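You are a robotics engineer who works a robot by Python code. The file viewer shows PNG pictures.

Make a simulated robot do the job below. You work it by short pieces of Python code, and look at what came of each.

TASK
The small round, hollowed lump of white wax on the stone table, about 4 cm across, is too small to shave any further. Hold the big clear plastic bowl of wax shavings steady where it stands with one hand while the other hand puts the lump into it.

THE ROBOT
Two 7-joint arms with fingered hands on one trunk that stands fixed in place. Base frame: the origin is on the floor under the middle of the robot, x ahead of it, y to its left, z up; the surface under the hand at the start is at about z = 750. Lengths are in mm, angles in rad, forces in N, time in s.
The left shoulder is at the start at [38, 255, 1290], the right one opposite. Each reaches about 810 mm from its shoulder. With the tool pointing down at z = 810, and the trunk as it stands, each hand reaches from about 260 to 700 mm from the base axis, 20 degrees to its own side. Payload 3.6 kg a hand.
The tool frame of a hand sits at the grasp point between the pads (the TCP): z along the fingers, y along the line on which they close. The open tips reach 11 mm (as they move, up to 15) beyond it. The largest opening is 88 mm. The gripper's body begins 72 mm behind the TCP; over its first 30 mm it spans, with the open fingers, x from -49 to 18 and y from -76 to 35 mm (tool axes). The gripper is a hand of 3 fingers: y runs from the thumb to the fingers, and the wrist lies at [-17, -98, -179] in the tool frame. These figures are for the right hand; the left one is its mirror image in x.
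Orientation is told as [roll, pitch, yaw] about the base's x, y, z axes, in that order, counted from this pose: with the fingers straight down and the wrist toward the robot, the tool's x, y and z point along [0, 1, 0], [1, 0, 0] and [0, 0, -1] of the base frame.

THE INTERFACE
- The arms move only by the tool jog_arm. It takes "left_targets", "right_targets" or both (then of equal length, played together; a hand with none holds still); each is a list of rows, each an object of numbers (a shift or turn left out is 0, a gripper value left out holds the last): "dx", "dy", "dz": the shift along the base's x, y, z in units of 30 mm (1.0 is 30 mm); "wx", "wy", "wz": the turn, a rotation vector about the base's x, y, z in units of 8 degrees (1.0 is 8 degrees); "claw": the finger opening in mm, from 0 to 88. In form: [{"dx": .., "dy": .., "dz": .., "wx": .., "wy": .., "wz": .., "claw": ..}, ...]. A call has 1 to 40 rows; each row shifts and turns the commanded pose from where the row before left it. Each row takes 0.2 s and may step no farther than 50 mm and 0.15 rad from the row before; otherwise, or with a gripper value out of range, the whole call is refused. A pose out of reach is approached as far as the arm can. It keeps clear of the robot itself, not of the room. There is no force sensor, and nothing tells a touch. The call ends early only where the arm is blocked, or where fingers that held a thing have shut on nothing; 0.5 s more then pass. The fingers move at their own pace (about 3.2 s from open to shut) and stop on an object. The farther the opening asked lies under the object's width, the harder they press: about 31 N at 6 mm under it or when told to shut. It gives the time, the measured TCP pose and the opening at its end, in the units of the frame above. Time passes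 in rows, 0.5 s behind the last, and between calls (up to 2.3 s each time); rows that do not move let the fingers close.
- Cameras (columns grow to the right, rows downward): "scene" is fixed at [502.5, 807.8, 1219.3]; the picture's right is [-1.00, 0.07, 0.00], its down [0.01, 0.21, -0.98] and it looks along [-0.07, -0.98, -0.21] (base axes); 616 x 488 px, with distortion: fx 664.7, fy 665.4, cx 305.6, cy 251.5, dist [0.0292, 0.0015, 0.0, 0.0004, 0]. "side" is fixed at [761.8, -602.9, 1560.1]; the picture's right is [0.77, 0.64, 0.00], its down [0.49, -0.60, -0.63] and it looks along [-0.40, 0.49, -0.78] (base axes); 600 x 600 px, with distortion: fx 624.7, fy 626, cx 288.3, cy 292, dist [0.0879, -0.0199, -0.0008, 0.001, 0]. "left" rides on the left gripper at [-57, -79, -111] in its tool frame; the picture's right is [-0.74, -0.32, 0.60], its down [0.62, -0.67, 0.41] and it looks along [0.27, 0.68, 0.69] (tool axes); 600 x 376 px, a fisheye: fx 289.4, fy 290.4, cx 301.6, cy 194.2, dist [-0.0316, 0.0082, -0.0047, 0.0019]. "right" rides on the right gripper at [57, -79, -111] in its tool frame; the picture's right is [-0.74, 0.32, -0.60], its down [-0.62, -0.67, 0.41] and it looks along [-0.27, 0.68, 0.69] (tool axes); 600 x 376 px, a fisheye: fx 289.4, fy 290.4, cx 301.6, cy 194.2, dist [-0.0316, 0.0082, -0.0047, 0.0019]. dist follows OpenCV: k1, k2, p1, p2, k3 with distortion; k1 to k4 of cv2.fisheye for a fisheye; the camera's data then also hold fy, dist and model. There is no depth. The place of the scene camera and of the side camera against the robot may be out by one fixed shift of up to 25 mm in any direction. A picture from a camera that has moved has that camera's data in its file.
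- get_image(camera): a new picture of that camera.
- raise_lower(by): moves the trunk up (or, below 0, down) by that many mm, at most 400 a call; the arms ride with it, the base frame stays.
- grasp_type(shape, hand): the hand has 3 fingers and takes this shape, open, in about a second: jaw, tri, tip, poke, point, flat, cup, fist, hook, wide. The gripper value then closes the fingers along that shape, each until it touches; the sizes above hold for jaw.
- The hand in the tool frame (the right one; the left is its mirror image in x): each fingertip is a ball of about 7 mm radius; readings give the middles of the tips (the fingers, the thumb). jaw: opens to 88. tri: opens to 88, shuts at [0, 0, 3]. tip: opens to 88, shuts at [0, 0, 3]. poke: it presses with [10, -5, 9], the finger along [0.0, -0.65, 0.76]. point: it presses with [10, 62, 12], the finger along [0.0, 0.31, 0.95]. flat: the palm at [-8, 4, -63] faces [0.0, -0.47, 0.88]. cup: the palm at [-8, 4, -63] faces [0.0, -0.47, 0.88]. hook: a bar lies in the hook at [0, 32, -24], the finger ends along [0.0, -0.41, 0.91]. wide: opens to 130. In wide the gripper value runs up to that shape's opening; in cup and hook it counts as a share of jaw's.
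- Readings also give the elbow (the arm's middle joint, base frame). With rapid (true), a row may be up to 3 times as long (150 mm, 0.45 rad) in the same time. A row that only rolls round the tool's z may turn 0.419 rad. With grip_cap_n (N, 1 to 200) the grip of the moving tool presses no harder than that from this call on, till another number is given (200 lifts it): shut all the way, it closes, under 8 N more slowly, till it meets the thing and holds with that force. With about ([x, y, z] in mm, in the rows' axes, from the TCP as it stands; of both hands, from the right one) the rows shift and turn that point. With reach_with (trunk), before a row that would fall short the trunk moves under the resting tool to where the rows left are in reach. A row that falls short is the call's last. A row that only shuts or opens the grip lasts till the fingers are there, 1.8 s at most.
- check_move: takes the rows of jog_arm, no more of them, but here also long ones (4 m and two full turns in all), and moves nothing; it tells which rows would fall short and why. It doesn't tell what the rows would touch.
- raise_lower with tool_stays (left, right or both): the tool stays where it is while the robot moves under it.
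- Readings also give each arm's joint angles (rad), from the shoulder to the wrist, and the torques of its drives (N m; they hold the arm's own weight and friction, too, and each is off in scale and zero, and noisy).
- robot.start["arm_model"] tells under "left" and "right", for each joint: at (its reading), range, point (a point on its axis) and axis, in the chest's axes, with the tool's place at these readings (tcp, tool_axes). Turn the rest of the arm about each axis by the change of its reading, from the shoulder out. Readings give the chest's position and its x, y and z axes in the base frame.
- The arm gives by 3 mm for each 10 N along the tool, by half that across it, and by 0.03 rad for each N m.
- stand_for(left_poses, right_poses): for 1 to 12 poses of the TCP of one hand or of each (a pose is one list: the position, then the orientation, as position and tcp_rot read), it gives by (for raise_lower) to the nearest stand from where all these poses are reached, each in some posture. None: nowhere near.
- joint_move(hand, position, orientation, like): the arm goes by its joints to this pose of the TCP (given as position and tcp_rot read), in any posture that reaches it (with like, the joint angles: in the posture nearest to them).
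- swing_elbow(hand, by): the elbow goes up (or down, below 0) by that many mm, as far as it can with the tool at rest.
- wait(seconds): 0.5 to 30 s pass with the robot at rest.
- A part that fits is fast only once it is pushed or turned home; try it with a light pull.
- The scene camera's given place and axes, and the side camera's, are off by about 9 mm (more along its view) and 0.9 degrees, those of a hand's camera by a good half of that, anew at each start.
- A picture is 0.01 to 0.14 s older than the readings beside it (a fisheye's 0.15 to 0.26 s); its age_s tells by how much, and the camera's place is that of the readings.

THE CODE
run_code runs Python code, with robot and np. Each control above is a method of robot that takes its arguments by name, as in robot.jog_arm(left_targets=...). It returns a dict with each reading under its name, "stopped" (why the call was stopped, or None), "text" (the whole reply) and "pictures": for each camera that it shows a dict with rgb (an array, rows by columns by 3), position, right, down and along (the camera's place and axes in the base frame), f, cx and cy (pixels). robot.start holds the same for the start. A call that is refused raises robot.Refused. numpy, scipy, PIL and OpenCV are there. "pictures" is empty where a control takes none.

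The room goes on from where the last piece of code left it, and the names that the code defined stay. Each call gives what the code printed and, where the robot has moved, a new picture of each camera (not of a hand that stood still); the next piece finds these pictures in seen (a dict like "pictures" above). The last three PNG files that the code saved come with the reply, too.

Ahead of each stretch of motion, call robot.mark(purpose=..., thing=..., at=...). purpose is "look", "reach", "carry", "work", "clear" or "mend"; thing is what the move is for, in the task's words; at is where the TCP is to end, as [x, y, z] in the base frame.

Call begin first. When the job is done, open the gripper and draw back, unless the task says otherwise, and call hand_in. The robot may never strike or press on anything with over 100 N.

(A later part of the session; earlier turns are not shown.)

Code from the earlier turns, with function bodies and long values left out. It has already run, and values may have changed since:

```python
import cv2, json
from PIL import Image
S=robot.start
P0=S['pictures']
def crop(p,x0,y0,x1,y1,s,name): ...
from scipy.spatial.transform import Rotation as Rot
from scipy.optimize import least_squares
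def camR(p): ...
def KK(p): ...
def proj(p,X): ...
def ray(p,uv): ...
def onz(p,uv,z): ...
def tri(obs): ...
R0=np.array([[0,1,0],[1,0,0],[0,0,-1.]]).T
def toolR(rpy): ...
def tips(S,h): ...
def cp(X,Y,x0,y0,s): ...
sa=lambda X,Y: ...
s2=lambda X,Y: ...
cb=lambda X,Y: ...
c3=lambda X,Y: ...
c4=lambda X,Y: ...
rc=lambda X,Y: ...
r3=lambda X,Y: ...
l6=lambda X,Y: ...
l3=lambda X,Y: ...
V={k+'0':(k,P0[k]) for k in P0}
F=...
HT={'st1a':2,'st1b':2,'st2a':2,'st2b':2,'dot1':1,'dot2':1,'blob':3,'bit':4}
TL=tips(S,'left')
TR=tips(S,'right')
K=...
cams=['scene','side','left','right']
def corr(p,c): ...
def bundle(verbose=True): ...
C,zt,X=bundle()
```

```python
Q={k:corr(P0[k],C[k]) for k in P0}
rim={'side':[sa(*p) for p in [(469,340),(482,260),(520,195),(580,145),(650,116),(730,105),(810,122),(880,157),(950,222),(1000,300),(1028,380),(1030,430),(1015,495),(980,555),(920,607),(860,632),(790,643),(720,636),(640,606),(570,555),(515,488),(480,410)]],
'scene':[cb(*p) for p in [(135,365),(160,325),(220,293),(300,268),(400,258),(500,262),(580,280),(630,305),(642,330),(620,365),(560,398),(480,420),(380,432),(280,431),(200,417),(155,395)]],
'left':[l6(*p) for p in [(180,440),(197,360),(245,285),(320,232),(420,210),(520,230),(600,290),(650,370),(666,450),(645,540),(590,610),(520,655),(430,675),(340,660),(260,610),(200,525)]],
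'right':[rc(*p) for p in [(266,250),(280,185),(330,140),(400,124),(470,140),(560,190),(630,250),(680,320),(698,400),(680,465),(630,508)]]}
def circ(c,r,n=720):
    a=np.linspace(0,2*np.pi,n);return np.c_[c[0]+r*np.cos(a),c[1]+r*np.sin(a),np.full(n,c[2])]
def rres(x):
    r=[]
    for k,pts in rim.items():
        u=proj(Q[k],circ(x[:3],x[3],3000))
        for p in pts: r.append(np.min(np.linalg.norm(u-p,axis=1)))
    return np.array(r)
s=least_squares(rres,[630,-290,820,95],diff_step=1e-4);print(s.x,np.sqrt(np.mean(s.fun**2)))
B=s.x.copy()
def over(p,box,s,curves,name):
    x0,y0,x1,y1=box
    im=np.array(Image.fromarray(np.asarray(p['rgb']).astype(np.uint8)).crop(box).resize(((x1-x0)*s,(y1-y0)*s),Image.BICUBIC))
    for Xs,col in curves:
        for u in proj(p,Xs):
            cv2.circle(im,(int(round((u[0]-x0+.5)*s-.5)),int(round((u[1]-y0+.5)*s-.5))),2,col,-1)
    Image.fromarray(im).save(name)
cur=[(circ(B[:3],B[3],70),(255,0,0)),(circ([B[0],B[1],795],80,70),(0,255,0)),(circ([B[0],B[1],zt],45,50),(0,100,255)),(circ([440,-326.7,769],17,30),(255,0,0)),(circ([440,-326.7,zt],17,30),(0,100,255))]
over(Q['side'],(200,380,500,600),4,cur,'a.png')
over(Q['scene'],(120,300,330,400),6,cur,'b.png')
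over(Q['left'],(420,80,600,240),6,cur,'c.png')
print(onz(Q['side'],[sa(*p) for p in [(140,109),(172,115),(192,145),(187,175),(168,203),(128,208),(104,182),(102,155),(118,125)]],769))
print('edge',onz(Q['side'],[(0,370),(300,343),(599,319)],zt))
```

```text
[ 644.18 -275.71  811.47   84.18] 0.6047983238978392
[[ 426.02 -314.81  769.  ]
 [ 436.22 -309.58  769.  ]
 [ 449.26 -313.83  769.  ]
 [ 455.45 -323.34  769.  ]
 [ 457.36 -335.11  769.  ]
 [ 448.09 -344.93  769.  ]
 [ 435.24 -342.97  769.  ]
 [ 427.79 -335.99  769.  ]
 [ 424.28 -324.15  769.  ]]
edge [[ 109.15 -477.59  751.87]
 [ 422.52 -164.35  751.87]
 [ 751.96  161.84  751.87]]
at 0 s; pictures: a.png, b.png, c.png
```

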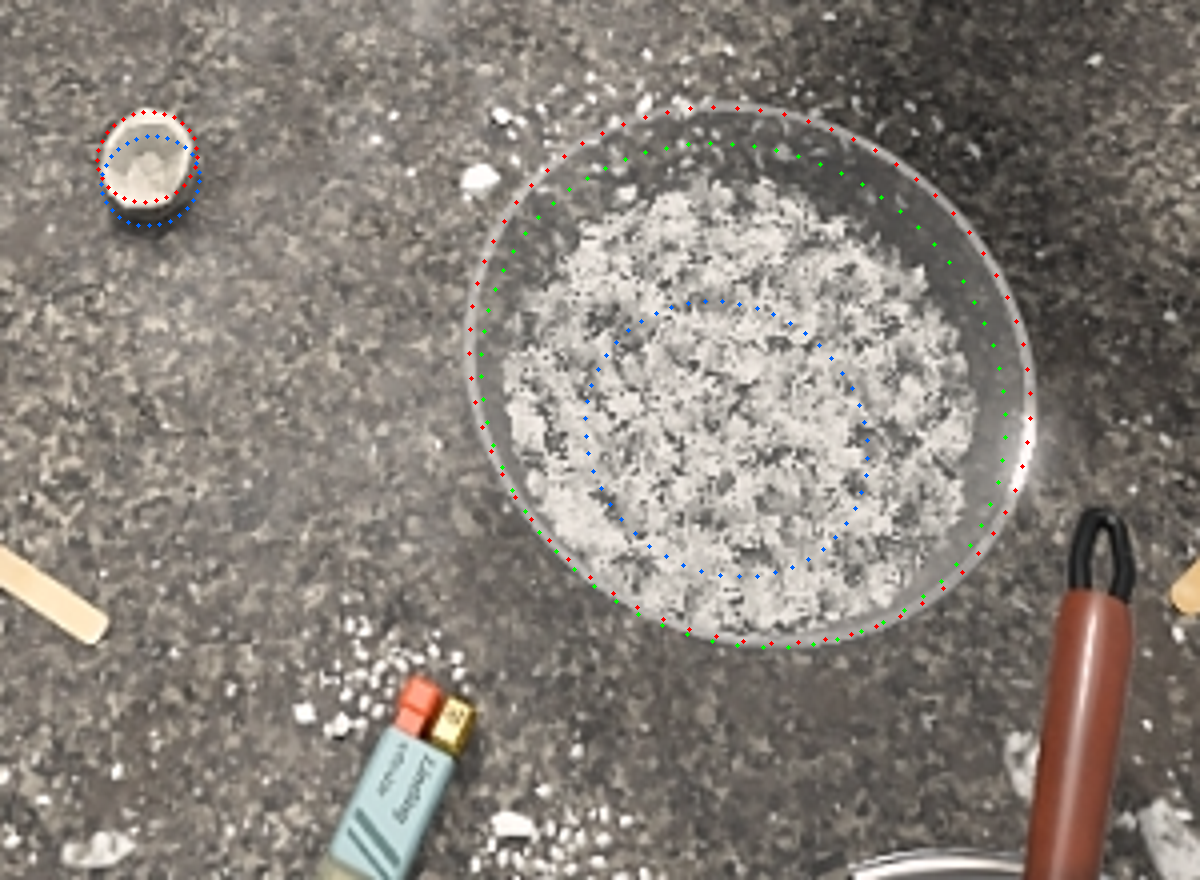

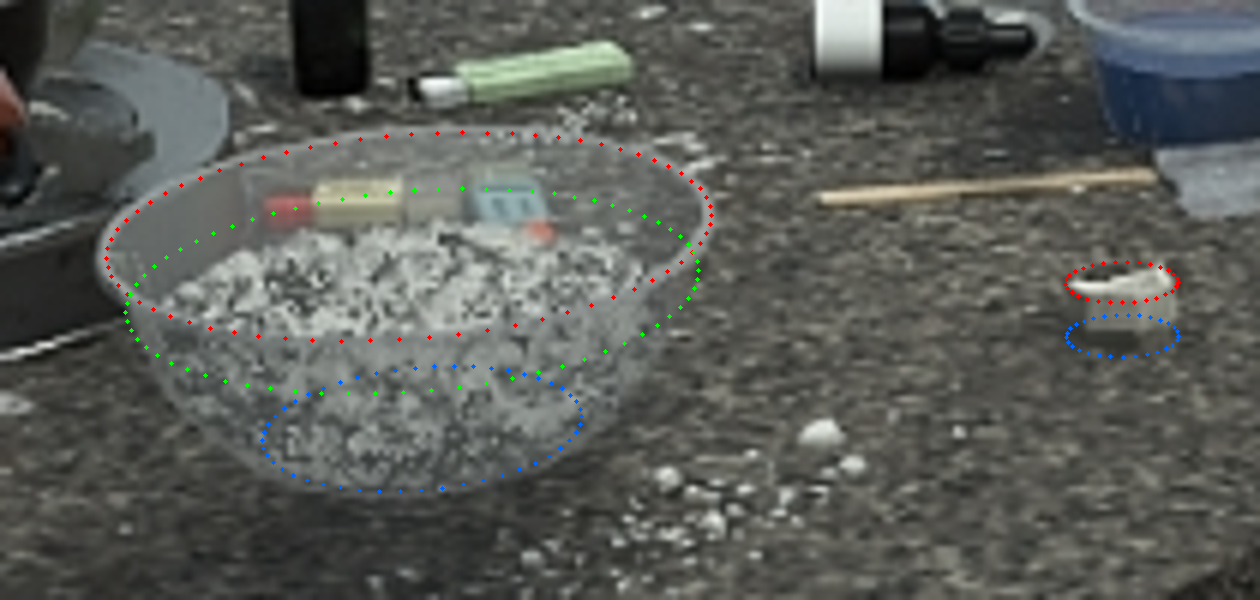

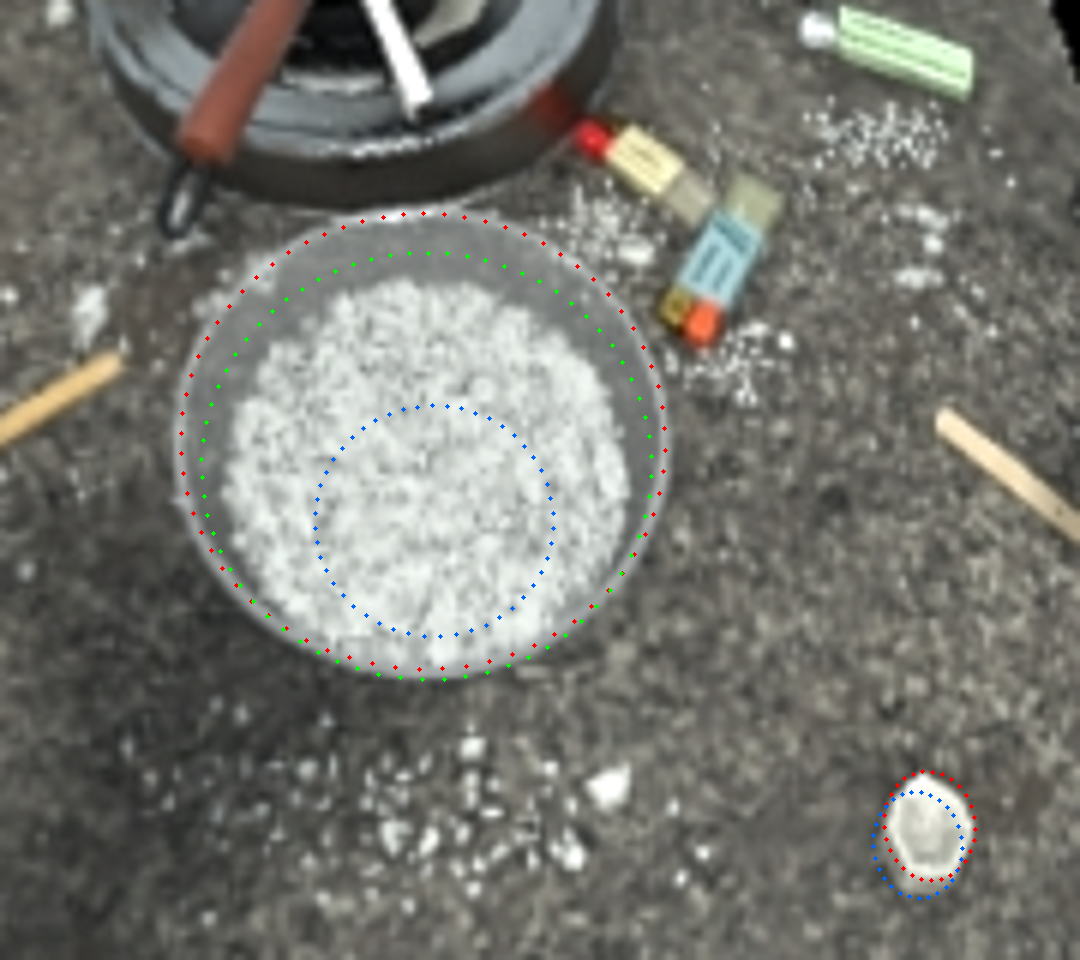

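```python
def rpy_of(R): return Rot.from_matrix(R@R0.T).as_euler('xyz')
def Rty(yaw,tilt): return Rot.from_euler('xyz',[0,-np.radians(tilt),np.radians(yaw)]).as_matrix()@R0
print(Rty(0,20))
for ang in [139,130,120]:
  for tilt in [15,22,30]:
    a=np.radians(ang);p=np.r_[B[:2]+82*np.array([np.cos(a),np.sin(a)]),804]
    R=Rty(ang-180,tilt)
    r=robot.stand_for(left_poses=[list(p)+list(rpy_of(R))])
    print(ang,tilt,p,r['text'])
for yaw in [30,45,60]:
    r=robot.stand_for(right_poses=[[440,-327,765]+list(rpy_of(Rty(yaw,0))),[646,-285,800]+list(rpy_of(Rty(yaw,0)))])
    print(yaw,r['text'])
ims=[robot.get_image(camera='scene') for i in range(6)]
print(ims[0].keys())
av=dict(Q['scene']);av['rgb']=np.mean([i['pictures']['scene']['rgb'] for i in ims],axis=0)
av['rgb']=np.clip((av['rgb']-20)*1.6,0,255)
crop(av,125,310,250,395,10,'a.png')
crop(av,290,335,325,365,24,'b.png')
ims=[robot.get_image(camera='side') for i in range(6)]
av2=dict(Q['side']);av2['rgb']=np.mean([i['pictures']['side']['rgb'] for i in ims],axis=0)
crop(av2,216,400,256,442,20,'c.png')
```

```text
[[ 0.    0.94  0.34]
 [ 1.    0.    0.  ]
 [ 0.    0.34 -0.94]]
139 15 [ 582.29 -221.91  804.  ] by: -400.0
139 22 [ 582.29 -221.91  804.  ] by: -400.0
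139 30 [ 582.29 -221.91  804.  ] by: -300.0
130 15 [ 591.47 -212.89  804.  ] by: -400.0
130 22 [ 591.47 -212.89  804.  ] by: -400.0
130 30 [ 591.47 -212.89  804.  ] by: -400.0
120 15 [ 603.18 -204.7   804.  ] by: -400.0
120 22 [ 603.18 -204.7   804.  ] by: -400.0
120 30 [ 603.18 -204.7   804.  ] by: -400.0
30 by: -300.0
45 by: -300.0
60 by: -400.0
dict_keys(['stopped', 'text', 'taken', 'pictures'])
at 0 s; pictures: scene, side, a.png, b.png, c.png
```

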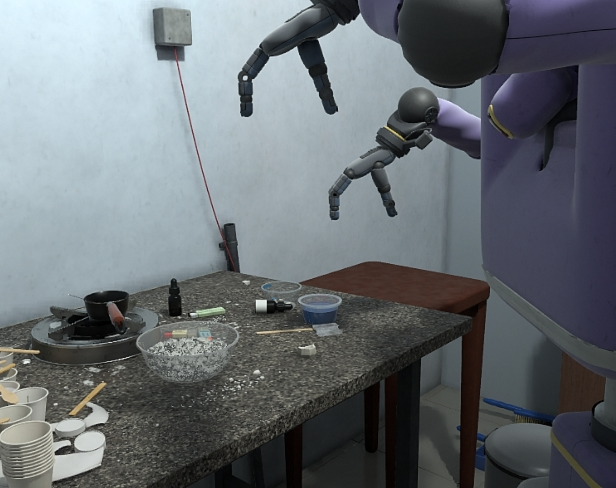

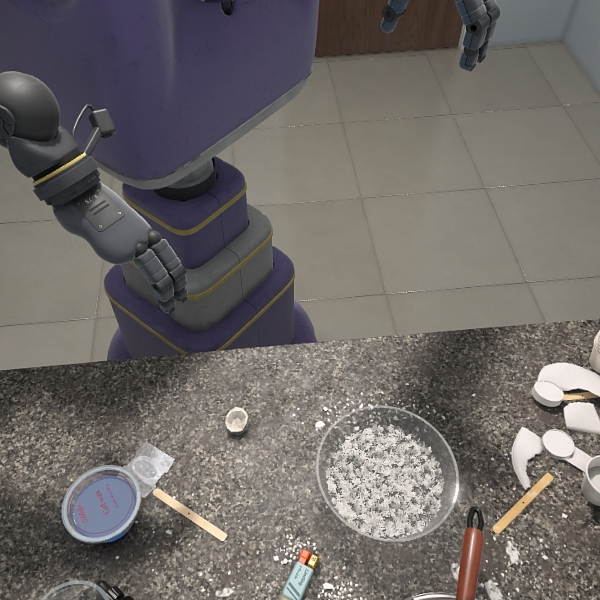

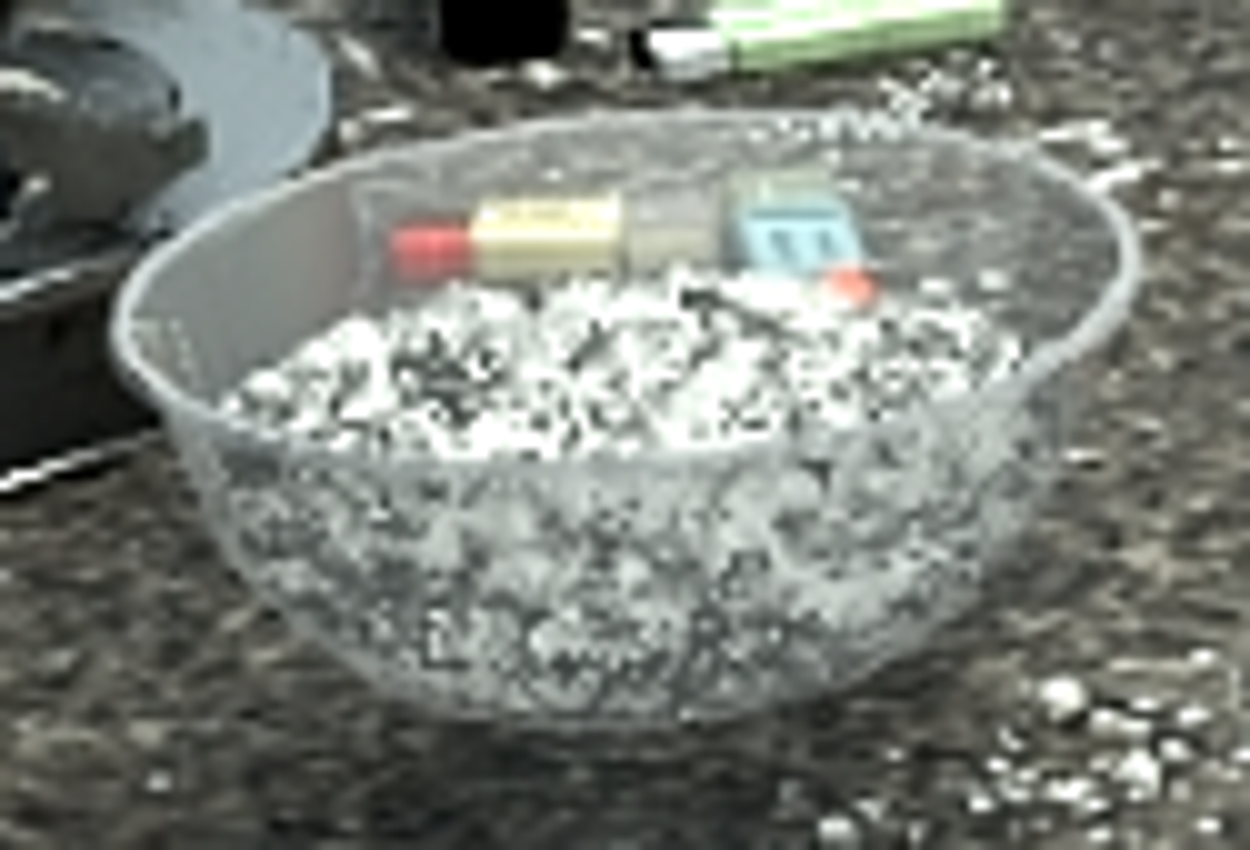

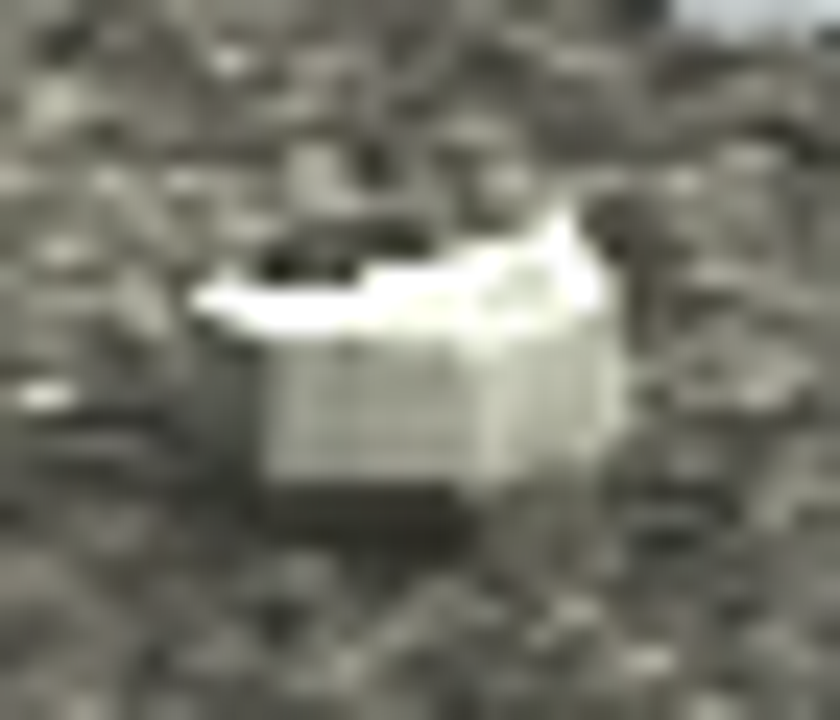

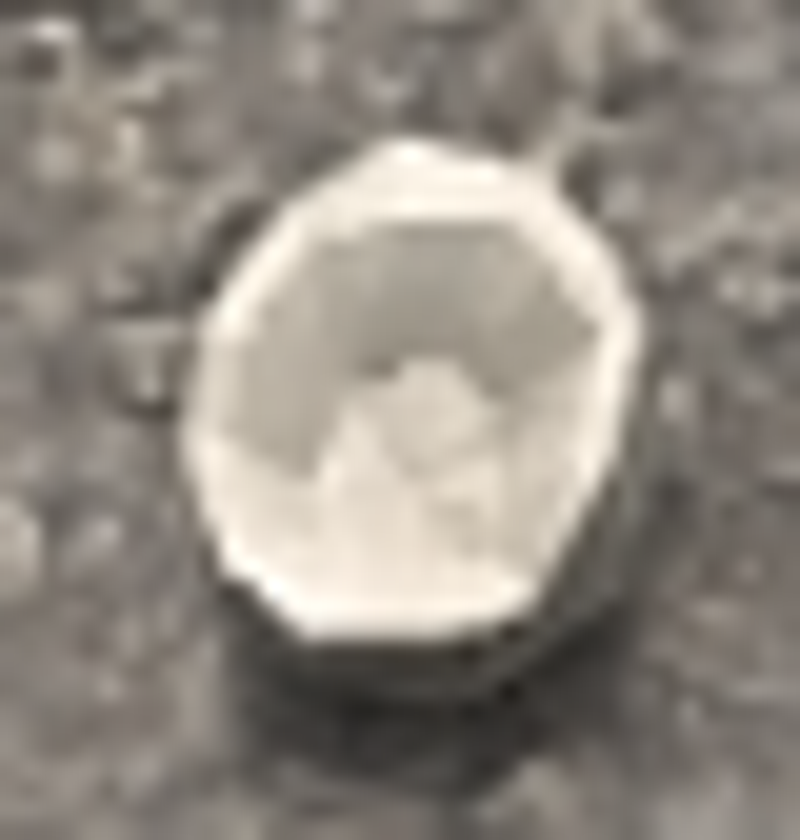

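```python
AM=S['arm_model']
def fk(h,q,cpos,cax):
    m=AM[h];R=np.eye(3);t=np.zeros(3);pts=[]
    for i in range(7):
        p=np.array(m['point'][i]);a=np.array(m['axis'][i]);a=a/np.linalg.norm(a)
        pts.append(R@p+t)
        Ri=Rot.from_rotvec(a*(q[i]-m['at'][i])).as_matrix()
        t=R@(p-Ri@p)+t;R=R@Ri
    A=np.array(cax).T
    return A@(R@np.array(m['tcp'])+t)+cpos, A@R@np.array(m['tool_axes']).T, np.array(pts)@A.T+cpos
cp0=np.array(S['chest position']);ca0=np.array(S['chest axes'])
for h in ['left','right']:
    p,R,pts=fk(h,S[h+'_joint angles'],cp0,ca0);print(h,p,pts[[1,3,5]])
    for e in [0.035,0.2,0.4,0.6,0.8,1.0]:
        q=list(S[h+'_joint angles']);q[3]=e;pts=fk(h,q,cp0,ca0)[2];print(e,np.linalg.norm(pts[5]-pts[1]).round(0),end='; ')
    print()
def ik(h,p,R,q0,cpos,cax):
    rg=np.array(AM[h]['range']);q0=np.clip(q0,rg[:,0]+.021,rg[:,1]-.021)
    def f(q):
        a,b,_=fk(h,q,cpos,cax);return np.r_[a-p,300*Rot.from_matrix(b@R.T).as_rotvec(),3*(q-q0)]
    s=least_squares(f,q0,bounds=(rg[:,0]+.02,rg[:,1]-.02));return s.x,np.linalg.norm(s.fun[:6])
for dz in [-200,-250,-300,-350]:
    c=cp0+[0,0,dz]
    for ang,tilt in [(139,22),(139,28),(130,28)]:
        a=np.radians(ang);p=np.r_[B[:2]+82*np.array([np.cos(a),np.sin(a)]),804]
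        q,e=ik('left',p,Rty(ang-180,tilt),S['left_joint angles'],c,ca0);print(dz,'L',ang,tilt,q,round(e,1),fk('left',q,c,ca0)[2][[3,5]].ravel())
    for yaw,tilt in [(30,0),(45,0),(45,10)]:
      for p in ([440,-327,765],[646,-285,800]):
        q,e=ik('right',np.array(p),Rty(yaw,tilt),S['right_joint angles'],c,ca0);print(dz,'R',yaw,tilt,q,round(e,1),fk('right',q,c,ca0)[2][[3,5]].ravel())
print('corner',onz(Q['scene'],[(471,317),(225,270)],zt))
print('tub',tri([(Q['side'],s2(202,1007)),(Q['scene'],cb(1050,155))]))
print('stool',onz(Q['scene'],[(489,286),(375,261),(455,311)],750))
# bowl silhouette
for pt in [(1140,262),(1075,370),(1058,440),(1020,520),(960,600),(880,665),(112,335),(168,415),(195,490),(250,585),(330,665)]:
    d=ray(Q['scene'],cp(*pt,125,310,10))[0];o=Q['scene']['position'];t=((B[:2]-o[:2])@d[:2])/(d[:2]@d[:2]);x=o+t*d;print(pt,np.linalg.norm(x[:2]-B[:2]).round(1),x[2].round(1))
```

```text
left [ 473.92  -20.17 1196.64] [[  37.95  254.7  1289.73]
 [ 349.92  261.19 1261.04]
 [ 375.84   -3.42 1375.4 ]]
0.035 601.0; 0.2 603.0; 0.4 600.0; 0.6 590.0; 0.8 575.0; 1.0 555.0; 
right [ 332.97 -345.8  1008.15] [[  38.08 -254.6  1289.77]
 [  -2.68 -508.27 1110.51]
 [ 235.43 -362.67 1187.29]]
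0.035 601.0; 0.2 603.0; 0.4 600.0; 0.6 590.0; 0.8 575.0; 1.0 555.0; 
-200 L 139 22 [ 1.24 -0.35 -1.49  0.65  0.6  -0.48  0.69] 0.3 [ 302.37  120.93  987.91  473.96 -105.65  933.26]
-200 L 139 28 [ 1.21 -0.29 -1.52  0.75  0.33 -0.43  0.96] 0.2 [304.9  136.48 975.95 464.52 -97.4  916.07]
-200 L 130 28 [ 1.28 -0.28 -1.63  0.65  0.93 -0.22  0.44] 0.6 [312.69 141.35 990.46 494.18 -71.49 916.1 ]
-200 R 30 0 [ 0.18  0.8  -0.13  1.97  0.95 -1.24 -0.14] 0.1 [  95.58 -475.55  875.26  363.58 -390.43  943.99]
-200 R 30 0 [ 0.93  0.34 -0.27  1.03  0.73 -1.28 -0.48] 0.2 [ 285.42 -349.85  922.77  569.37 -348.43  978.97]
-200 R 45 0 [ 0.23  0.76 -0.1   1.87  1.12 -1.32 -0.48] 0.1 [ 108.81 -467.87  871.47  382.59 -408.03  943.99]
-200 R 45 0 [ 1.02  0.3  -0.21  0.83  0.82 -1.35 -0.84] 0.3 [ 301.96 -340.73  944.56  588.26 -366.    978.98]
-200 R 45 10 [ 0.11  0.74  0.01  1.87  1.23 -1.17 -0.61] 0.1 [  81.39 -464.64  861.4   361.68 -428.93  924.29]
-200 R 45 10 [ 0.92  0.33 -0.14  0.94  0.96 -1.26 -0.9 ] 0.3 [ 282.68 -352.39  920.22  567.41 -386.91  959.27]
-250 L 139 22 [ 1.31 -0.3  -1.43  0.8   0.63 -0.61  0.68] 0.2 [ 315.35  135.25  956.29  474.04 -105.7   933.22]
-250 L 139 28 [ 1.29 -0.25 -1.48  0.89  0.42 -0.54  0.9 ] 0.2 [318.42 150.51 946.63 464.56 -97.43 916.04]
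-250 L 130 28 [ 1.31 -0.22 -1.47  0.81  0.85 -0.38  0.43] 0.3 [322.75 158.79 950.97 494.46 -71.56 916.05]
-250 R 30 0 [ 0.26  0.83 -0.09  2.03  1.   -1.36 -0.08] 0.1 [ 110.53 -483.91  838.99  363.58 -390.44  943.98]
-250 R 30 0 [ 0.99  0.35 -0.27  1.09  0.74 -1.39 -0.42] 0.2 [ 294.09 -355.04  889.75  569.39 -348.44  978.95]
-250 R 45 0 [ 0.31  0.8  -0.07  1.93  1.17 -1.43 -0.4 ] 0.1 [ 123.08 -476.29  835.39  382.59 -408.04  943.97]
-250 R 45 0 [ 1.07  0.32 -0.22  0.91  0.83 -1.44 -0.77] 0.3 [ 307.87 -346.68  909.88  588.31 -366.02  978.94]
-250 R 45 10 [ 0.17  0.79  0.05  1.95  1.26 -1.26 -0.51] 0.1 [  93.7  -476.4   825.64  361.68 -428.94  924.28]
-250 R 45 10 [ 0.97  0.36 -0.16  1.02  0.96 -1.35 -0.8 ] 0.3 [ 289.15 -359.45  884.51  567.45 -386.92  959.24]
-300 L 139 22 [ 1.38 -0.28 -1.36  0.87  0.68 -0.71  0.64] 0.2 [ 323.18  141.19  926.92  474.06 -105.72  933.2 ]
-300 L 139 28 [ 1.36 -0.22 -1.42  0.97  0.51 -0.64  0.83] 0.1 [327.1  157.24 918.46 464.57 -97.45 916.02]
-300 L 130 28 [ 1.35 -0.2  -1.36  0.9   0.85 -0.51  0.39] 0.2 [329.35 166.08 916.13 494.54 -71.58 916.03]
-300 R 30 0 [ 0.37  0.86 -0.07  2.08  1.07 -1.48 -0.02] 0.1 [ 130.35 -489.2   803.79  363.57 -390.45  943.96]
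-300 R 30 0 [ 1.08  0.36 -0.27  1.12  0.74 -1.48 -0.38] 0.2 [ 304.92 -357.07  861.59  569.4  -348.44  978.93]
-300 R 45 0 [ 0.41  0.82 -0.06  1.97  1.22 -1.54 -0.33] 0.1 [ 142.16 -481.45  800.44  382.59 -408.04  943.96]
-300 R 45 0 [ 1.15  0.33 -0.23  0.94  0.84 -1.53 -0.71] 0.3 [ 316.34 -349.16  881.3   588.33 -366.02  978.92]
-300 R 45 10 [ 0.26  0.83  0.07  2.    1.3  -1.36 -0.41] 0.1 [ 111.1  -485.2   790.69  361.68 -428.94  924.26]
-300 R 45 10 [ 1.04  0.37 -0.16  1.07  0.96 -1.44 -0.73] 0.2 [ 298.75 -363.29  854.22  567.46 -386.94  959.22]
-350 L 139 22 [ 1.45 -0.28 -1.29  0.9   0.73 -0.8   0.59] 0.2 [ 327.35  141.48  899.53  474.07 -105.72  933.19]
-350 L 139 28 [ 1.43 -0.22 -1.36  1.01  0.6  -0.72  0.76] 0.1 [332.25 158.75 891.07 464.57 -97.45 916.  ]
-350 L 130 28 [ 1.4  -0.2  -1.26  0.94  0.88 -0.62  0.35] 0.2 [333.61 166.88 884.4  494.56 -71.58 916.02]
-350 R 30 0 [ 0.51  0.87 -0.07  2.09  1.14 -1.61  0.03] 0.1 [ 154.84 -490.79  770.29  363.57 -390.45  943.94]
-350 R 30 0 [ 1.17  0.36 -0.27  1.11  0.75 -1.57 -0.36] 0.2 [ 316.52 -356.1   838.25  569.4  -348.45  978.9 ]
-350 R 45 0 [ 0.55  0.83 -0.05  1.99  1.28 -1.66 -0.26] 0.1 [ 165.73 -482.94  767.43  382.58 -408.05  943.94]
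-350 R 45 0 [ 1.25  0.33 -0.23  0.93  0.83 -1.61 -0.68] 0.3 [ 325.69 -348.4   858.45  588.32 -366.03  978.89]
-350 R 45 10 [ 0.39  0.85  0.08  2.02  1.35 -1.47 -0.32] 0.1 [ 133.38 -490.78  757.36  361.67 -428.95  924.24]
-350 R 45 10 [ 1.13  0.37 -0.17  1.07  0.95 -1.52 -0.68] 0.2 [ 309.92 -364.04  829.05  567.47 -386.94  959.19]
corner [[  79.99 -513.18  751.87]
 [ 623.73 -970.85  751.87]]
tub (array([ 399.96, -519.79,  795.52]), [array([0.3, 0.2]), array([ 0.1, -0.1])])
stool [[  -37.94  -749.47   750.  ]
 [  198.18 -1037.65   750.  ]
 [  100.28  -561.98   750.  ]]
(1140, 262) 84.9 810.6
(1075, 370) 73.2 791.3
(1058, 440) 69.8 778.7
(1020, 520) 62.8 764.3
(960, 600) 52.0 750.0
(880, 665) 37.8 738.8
(112, 335) 86.7 811.6
(168, 415) 78.5 796.4
(195, 490) 75.0 782.5
(250, 585) 67.1 764.3
(330, 665) 54.8 748.1
at 0 s; pictures: none, as the robot has not moved
```

```python
from scipy.spatial.transform import Slerp
def pose(S,h): return np.array(S[h+'_position'],float),toolR(S[h+'_tcp_rot'])
def rows_from(p0,R0_,poses,claws=None):
    rows=[];p=np.array(p0,float);R=R0_
    for i,(pn,Rn) in enumerate(poses):
        d=(np.array(pn)-p)/30;w=np.degrees(Rot.from_matrix(Rn@R.T).as_rotvec())/8
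        r=dict(dx=float(d[0]),dy=float(d[1]),dz=float(d[2]),wx=float(w[0]),wy=float(w[1]),wz=float(w[2]))
        if claws is not None and claws[i] is not None: r['claw']=float(claws[i])
        rows.append(r);p=np.array(pn,float);R=Rn
    return rows
def rimpose(ang,tilt,r=81.5,z=804):
    a=np.radians(ang);return np.r_[B[:2]+r*np.array([np.cos(a),np.sin(a)]),z],Rty(ang-180,tilt)
pl,Rl=pose(S,'left');pr,Rr=pose(S,'right')
for dz in [0,180,220,260,300]:
    for ang,tilt in [(139,23),(139,28),(132,25)]:
        p,R=rimpose(ang,tilt)
        r=robot.check_move(left_targets=rows_from(pl,Rl,[(p+[0,0,dz]-60*R[:,2],R),(p+[0,0,dz],R)]))
        print(dz,ang,tilt,r['text'])
    R=Rty(45,0)
    r=robot.check_move(right_targets=rows_from(pr,Rr,[(np.array(p)+[0,0,dz],R) for p in [(440,-327,830),(440,-327,765),(440,-327,850),(646,-285,850),(646,-285,798)]]))
    print(dz,'R',r['text'])
print(r.keys())
```

```text
0 139 23 left hand would fall short: row 1, 2 (row 1: joint 2 at its end (1 is at the shoulder); short by 23.0 mm and 0.052 rad; the last pose is in reach with the trunk moved by -200.0 mm; with reach_with the robot looks for a place from which the rows are in reach)
left fingertips at the last pose, as now bent (base frame): [[611.0, -259.0, 822.0], [624.0, -244.0, 822.0], [546.0, -190.0, 784.0]]
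0 139 28 left hand would fall short: row 1, 2 (row 1: the arm would meet the robot's body; short by 18.0 mm and 0.035 rad; the last pose is in reach with the trunk moved by -200.0 mm; with reach_with the robot looks for a place from which the rows are in reach)
left fingertips at the last pose, as now bent (base frame): [[610.0, -258.0, 826.0], [623.0, -243.0, 826.0], [548.0, -191.0, 780.0]]
0 132 25 left hand would fall short: row 1, 2 (row 1: joint 2 at its end (1 is at the shoulder); short by 22.0 mm and 0.052 rad; the last pose is in reach with the trunk moved by -200.0 mm; with reach_with the robot looks for a place from which the rows are in reach)
left fingertips at the last pose, as now bent (base frame): [[613.0, -255.0, 824.0], [628.0, -241.0, 824.0], [558.0, -179.0, 782.0]]
0 R right hand would fall short: row 4, 5 (row 4: the arm is stretched; short by 17.0 mm and 0.0 rad; the last pose is in reach with the trunk moved by -150.0 mm; with reach_with the robot looks for a place from which the rows are in reach)
right fingertips at the last pose, as now bent (base frame): [[674.0, -241.0, 796.0], [688.0, -255.0, 796.0], [609.0, -320.0, 798.0]]
180 139 23 every row is in reach
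left fingertips at the last pose, as now bent (base frame): [[611.0, -259.0, 1002.0], [624.0, -244.0, 1002.0], [546.0, -190.0, 964.0]]
180 139 28 every row is in reach
left fingertips at the last pose, as now bent (base frame): [[610.0, -258.0, 1006.0], [623.0, -243.0, 1006.0], [548.0, -191.0, 960.0]]
180 132 25 every row is in reach
left fingertips at the last pose, as now bent (base frame): [[613.0, -255.0, 1004.0], [628.0, -241.0, 1004.0], [558.0, -179.0, 962.0]]
180 R every row is in reach
right fingertips at the last pose, as now bent (base frame): [[674.0, -241.0, 976.0], [688.0, -255.0, 976.0], [609.0, -320.0, 978.0]]
220 139 23 every row is in reach
left fingertips at the last pose, as now bent (base frame): [[611.0, -259.0, 1042.0], [624.0, -244.0, 1042.0], [546.0, -190.0, 1004.0]]
220 139 28 every row is in reach
left fingertips at the last pose, as now bent (base frame): [[610.0, -258.0, 1046.0], [623.0, -243.0, 1046.0], [548.0, -191.0, 1000.0]]
220 132 25 every row is in reach
left fingertips at the last pose, as now bent (base frame): [[613.0, -255.0, 1044.0], [628.0, -241.0, 1044.0], [558.0, -179.0, 1002.0]]
220 R every row is in reach
right fingertips at the last pose, as now bent (base frame): [[674.0, -241.0, 1016.0], [688.0, -255.0, 1016.0], [609.0, -320.0, 1018.0]]
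260 139 23 every row is in reach
left fingertips at the last pose, as now bent (base frame): [[611.0, -259.0, 1082.0], [624.0, -244.0, 1082.0], [546.0, -190.0, 1044.0]]
260 139 28 every row is in reach
left fingertips at the last pose, as now bent (base frame): [[610.0, -258.0, 1086.0], [623.0, -243.0, 1086.0], [548.0, -191.0, 1040.0]]
260 132 25 every row is in reach
left fingertips at the last pose, as now bent (base frame): [[613.0, -255.0, 1084.0], [628.0, -241.0, 1084.0], [558.0, -179.0, 1042.0]]
260 R every row is in reach
right fingertips at the last pose, as now bent (base frame): [[674.0, -241.0, 1056.0], [688.0, -255.0, 1056.0], [609.0, -320.0, 1058.0]]
300 139 23 every row is in reach
left fingertips at the last pose, as now bent (base frame): [[611.0, -259.0, 1122.0], [624.0, -244.0, 1122.0], [546.0, -190.0, 1084.0]]
300 139 28 every row is in reach
left fingertips at the last pose, as now bent (base frame): [[610.0, -258.0, 1126.0], [623.0, -243.0, 1126.0], [548.0, -191.0, 1080.0]]
300 132 25 every row is in reach
left fingertips at the last pose, as now bent (base frame): [[613.0, -255.0, 1124.0], [628.0, -241.0, 1124.0], [558.0, -179.0, 1082.0]]
300 R every row is in reach
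right fingertips at the last pose, as now bent (base frame): [[674.0, -241.0, 1096.0], [688.0, -255.0, 1096.0], [609.0, -320.0, 1098.0]]
dict_keys(['stopped', 'text', 'every row is in reach', 'right fingertips at the last pose, as now bent (base frame)', 'pictures'])
at 0 s; pictures: scene, side
```

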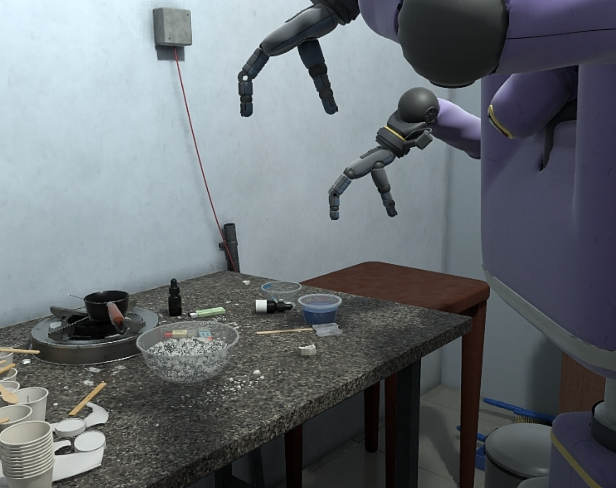

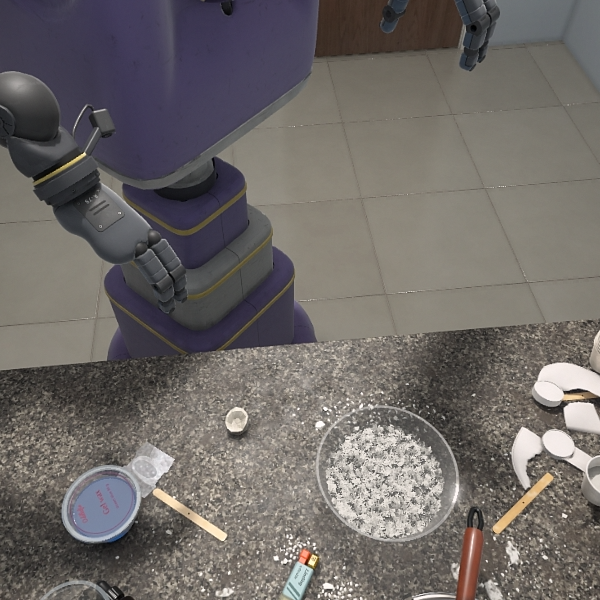

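```python
robot.mark(purpose="reach",thing="big clear plastic bowl of wax shavings",at=[476,-23,995])
r=robot.raise_lower(by=-200)
print(r['text']);cur=r
```

```text
time: 3.0
left_position: [476.0, -21.2, 995.2]
left_tcp_rot: [0.003, 0.005, -0.001]
left_opening: 87.8
left_shape: jaw
left_fingertips: [[-10.7, 51.8, 3.7], [10.4, 51.4, 3.2], [-0.5, -50.9, 0.9]]
left_joint angles: [1.653, 0.106, -1.173, 1.916, 0.887, -2.019, 1.492]
left_joint torques: [12.7, -0.17, 5.15, 0.97, -0.66, 0.22, 0.09]
left_elbow: [406.8, 261.0, 1065.8]
right_position: [345.0, -346.4, 771.8]
right_tcp_rot: [0.002, 0.123, 0.001]
right_opening: 87.7
right_shape: jaw
right_fingertips: [[10.1, 51.5, 2.3], [-10.2, 51.0, 2.9], [0.1, -50.7, 0.8]]
right_joint angles: [-0.347, 0.887, 0.257, 2.52, 0.639, -1.379, 0.578]
right_joint torques: [2.02, 6.51, 2.6, 3.79, -0.34, 0.35, -0.05]
right_elbow: [20.1, -500.4, 910.4]
trunk travel left (down, up): [-232.0, 525.0]
chest position: [77.6, -1.1, 1090.7]
chest axes: [[0.9811, 0.0002, -0.1934], [0.0, 1.0, 0.0011], [0.1934, -0.001, 0.9811]]
the right hand was carried 10.0 mm aside
at 3 s; pictures: scene, right, left, side
```

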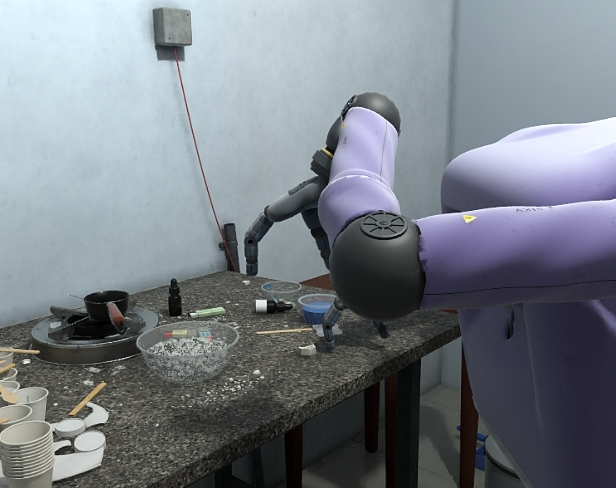

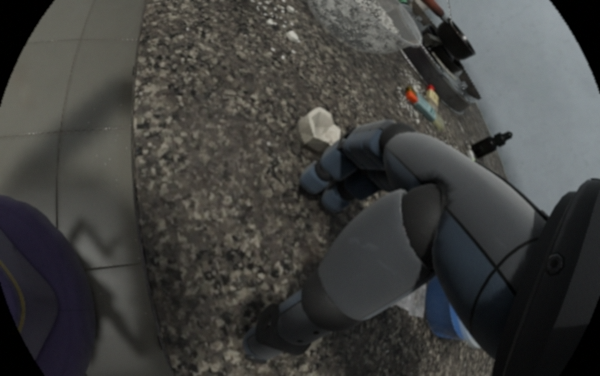

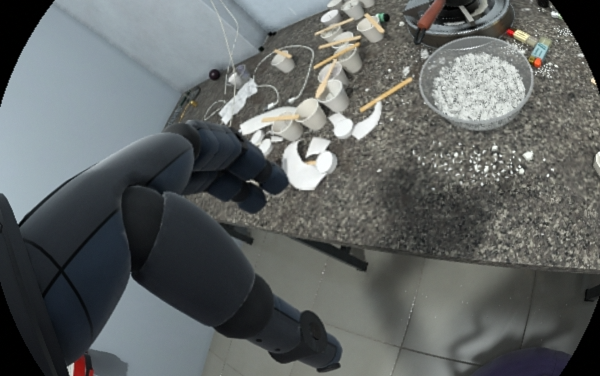

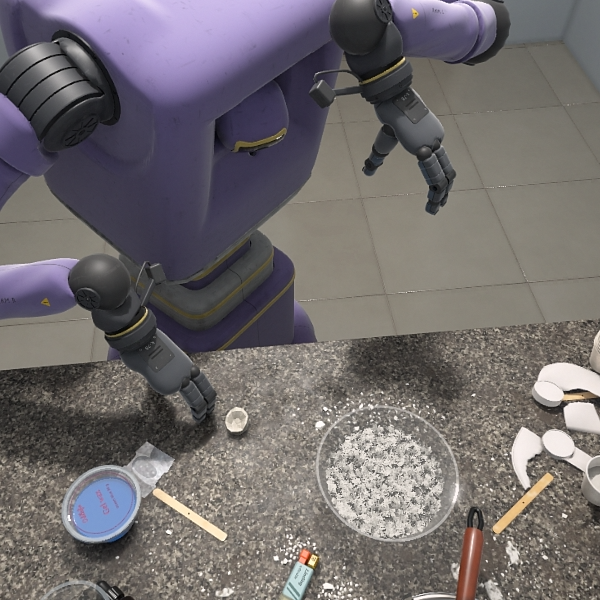

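```python
P1=dict(seen);S1=cur
print(tips(cur,'right'))
Q1={k:corr(P1[k],C[k]) for k in P1}
pts=np.array(list(X.values()))
cv=[(circ(B[:3],B[3],70),(255,0,0)),(circ([440,-326.7,769],17,30),(255,0,0)),(circ([440,-326.7,zt],17,30),(0,100,255)),(pts,(0,255,0)),(tips(cur,'right'),(255,255,0)),(tips(cur,'left'),(255,255,0))]
over(Q1['right'],(250,0,460,200),6,cv,'a.png')
over(Q1['left'],(310,10,600,220),4,cv,'b.png')
over(Q1['side'],(150,140,470,460),4,cv,'c.png')
```

```text
[[ 395.82 -336.24  763.22]
 [ 395.27 -356.54  762.64]
 [ 294.58 -346.35  777.23]]
at 3 s; pictures: a.png, b.png, c.png
```

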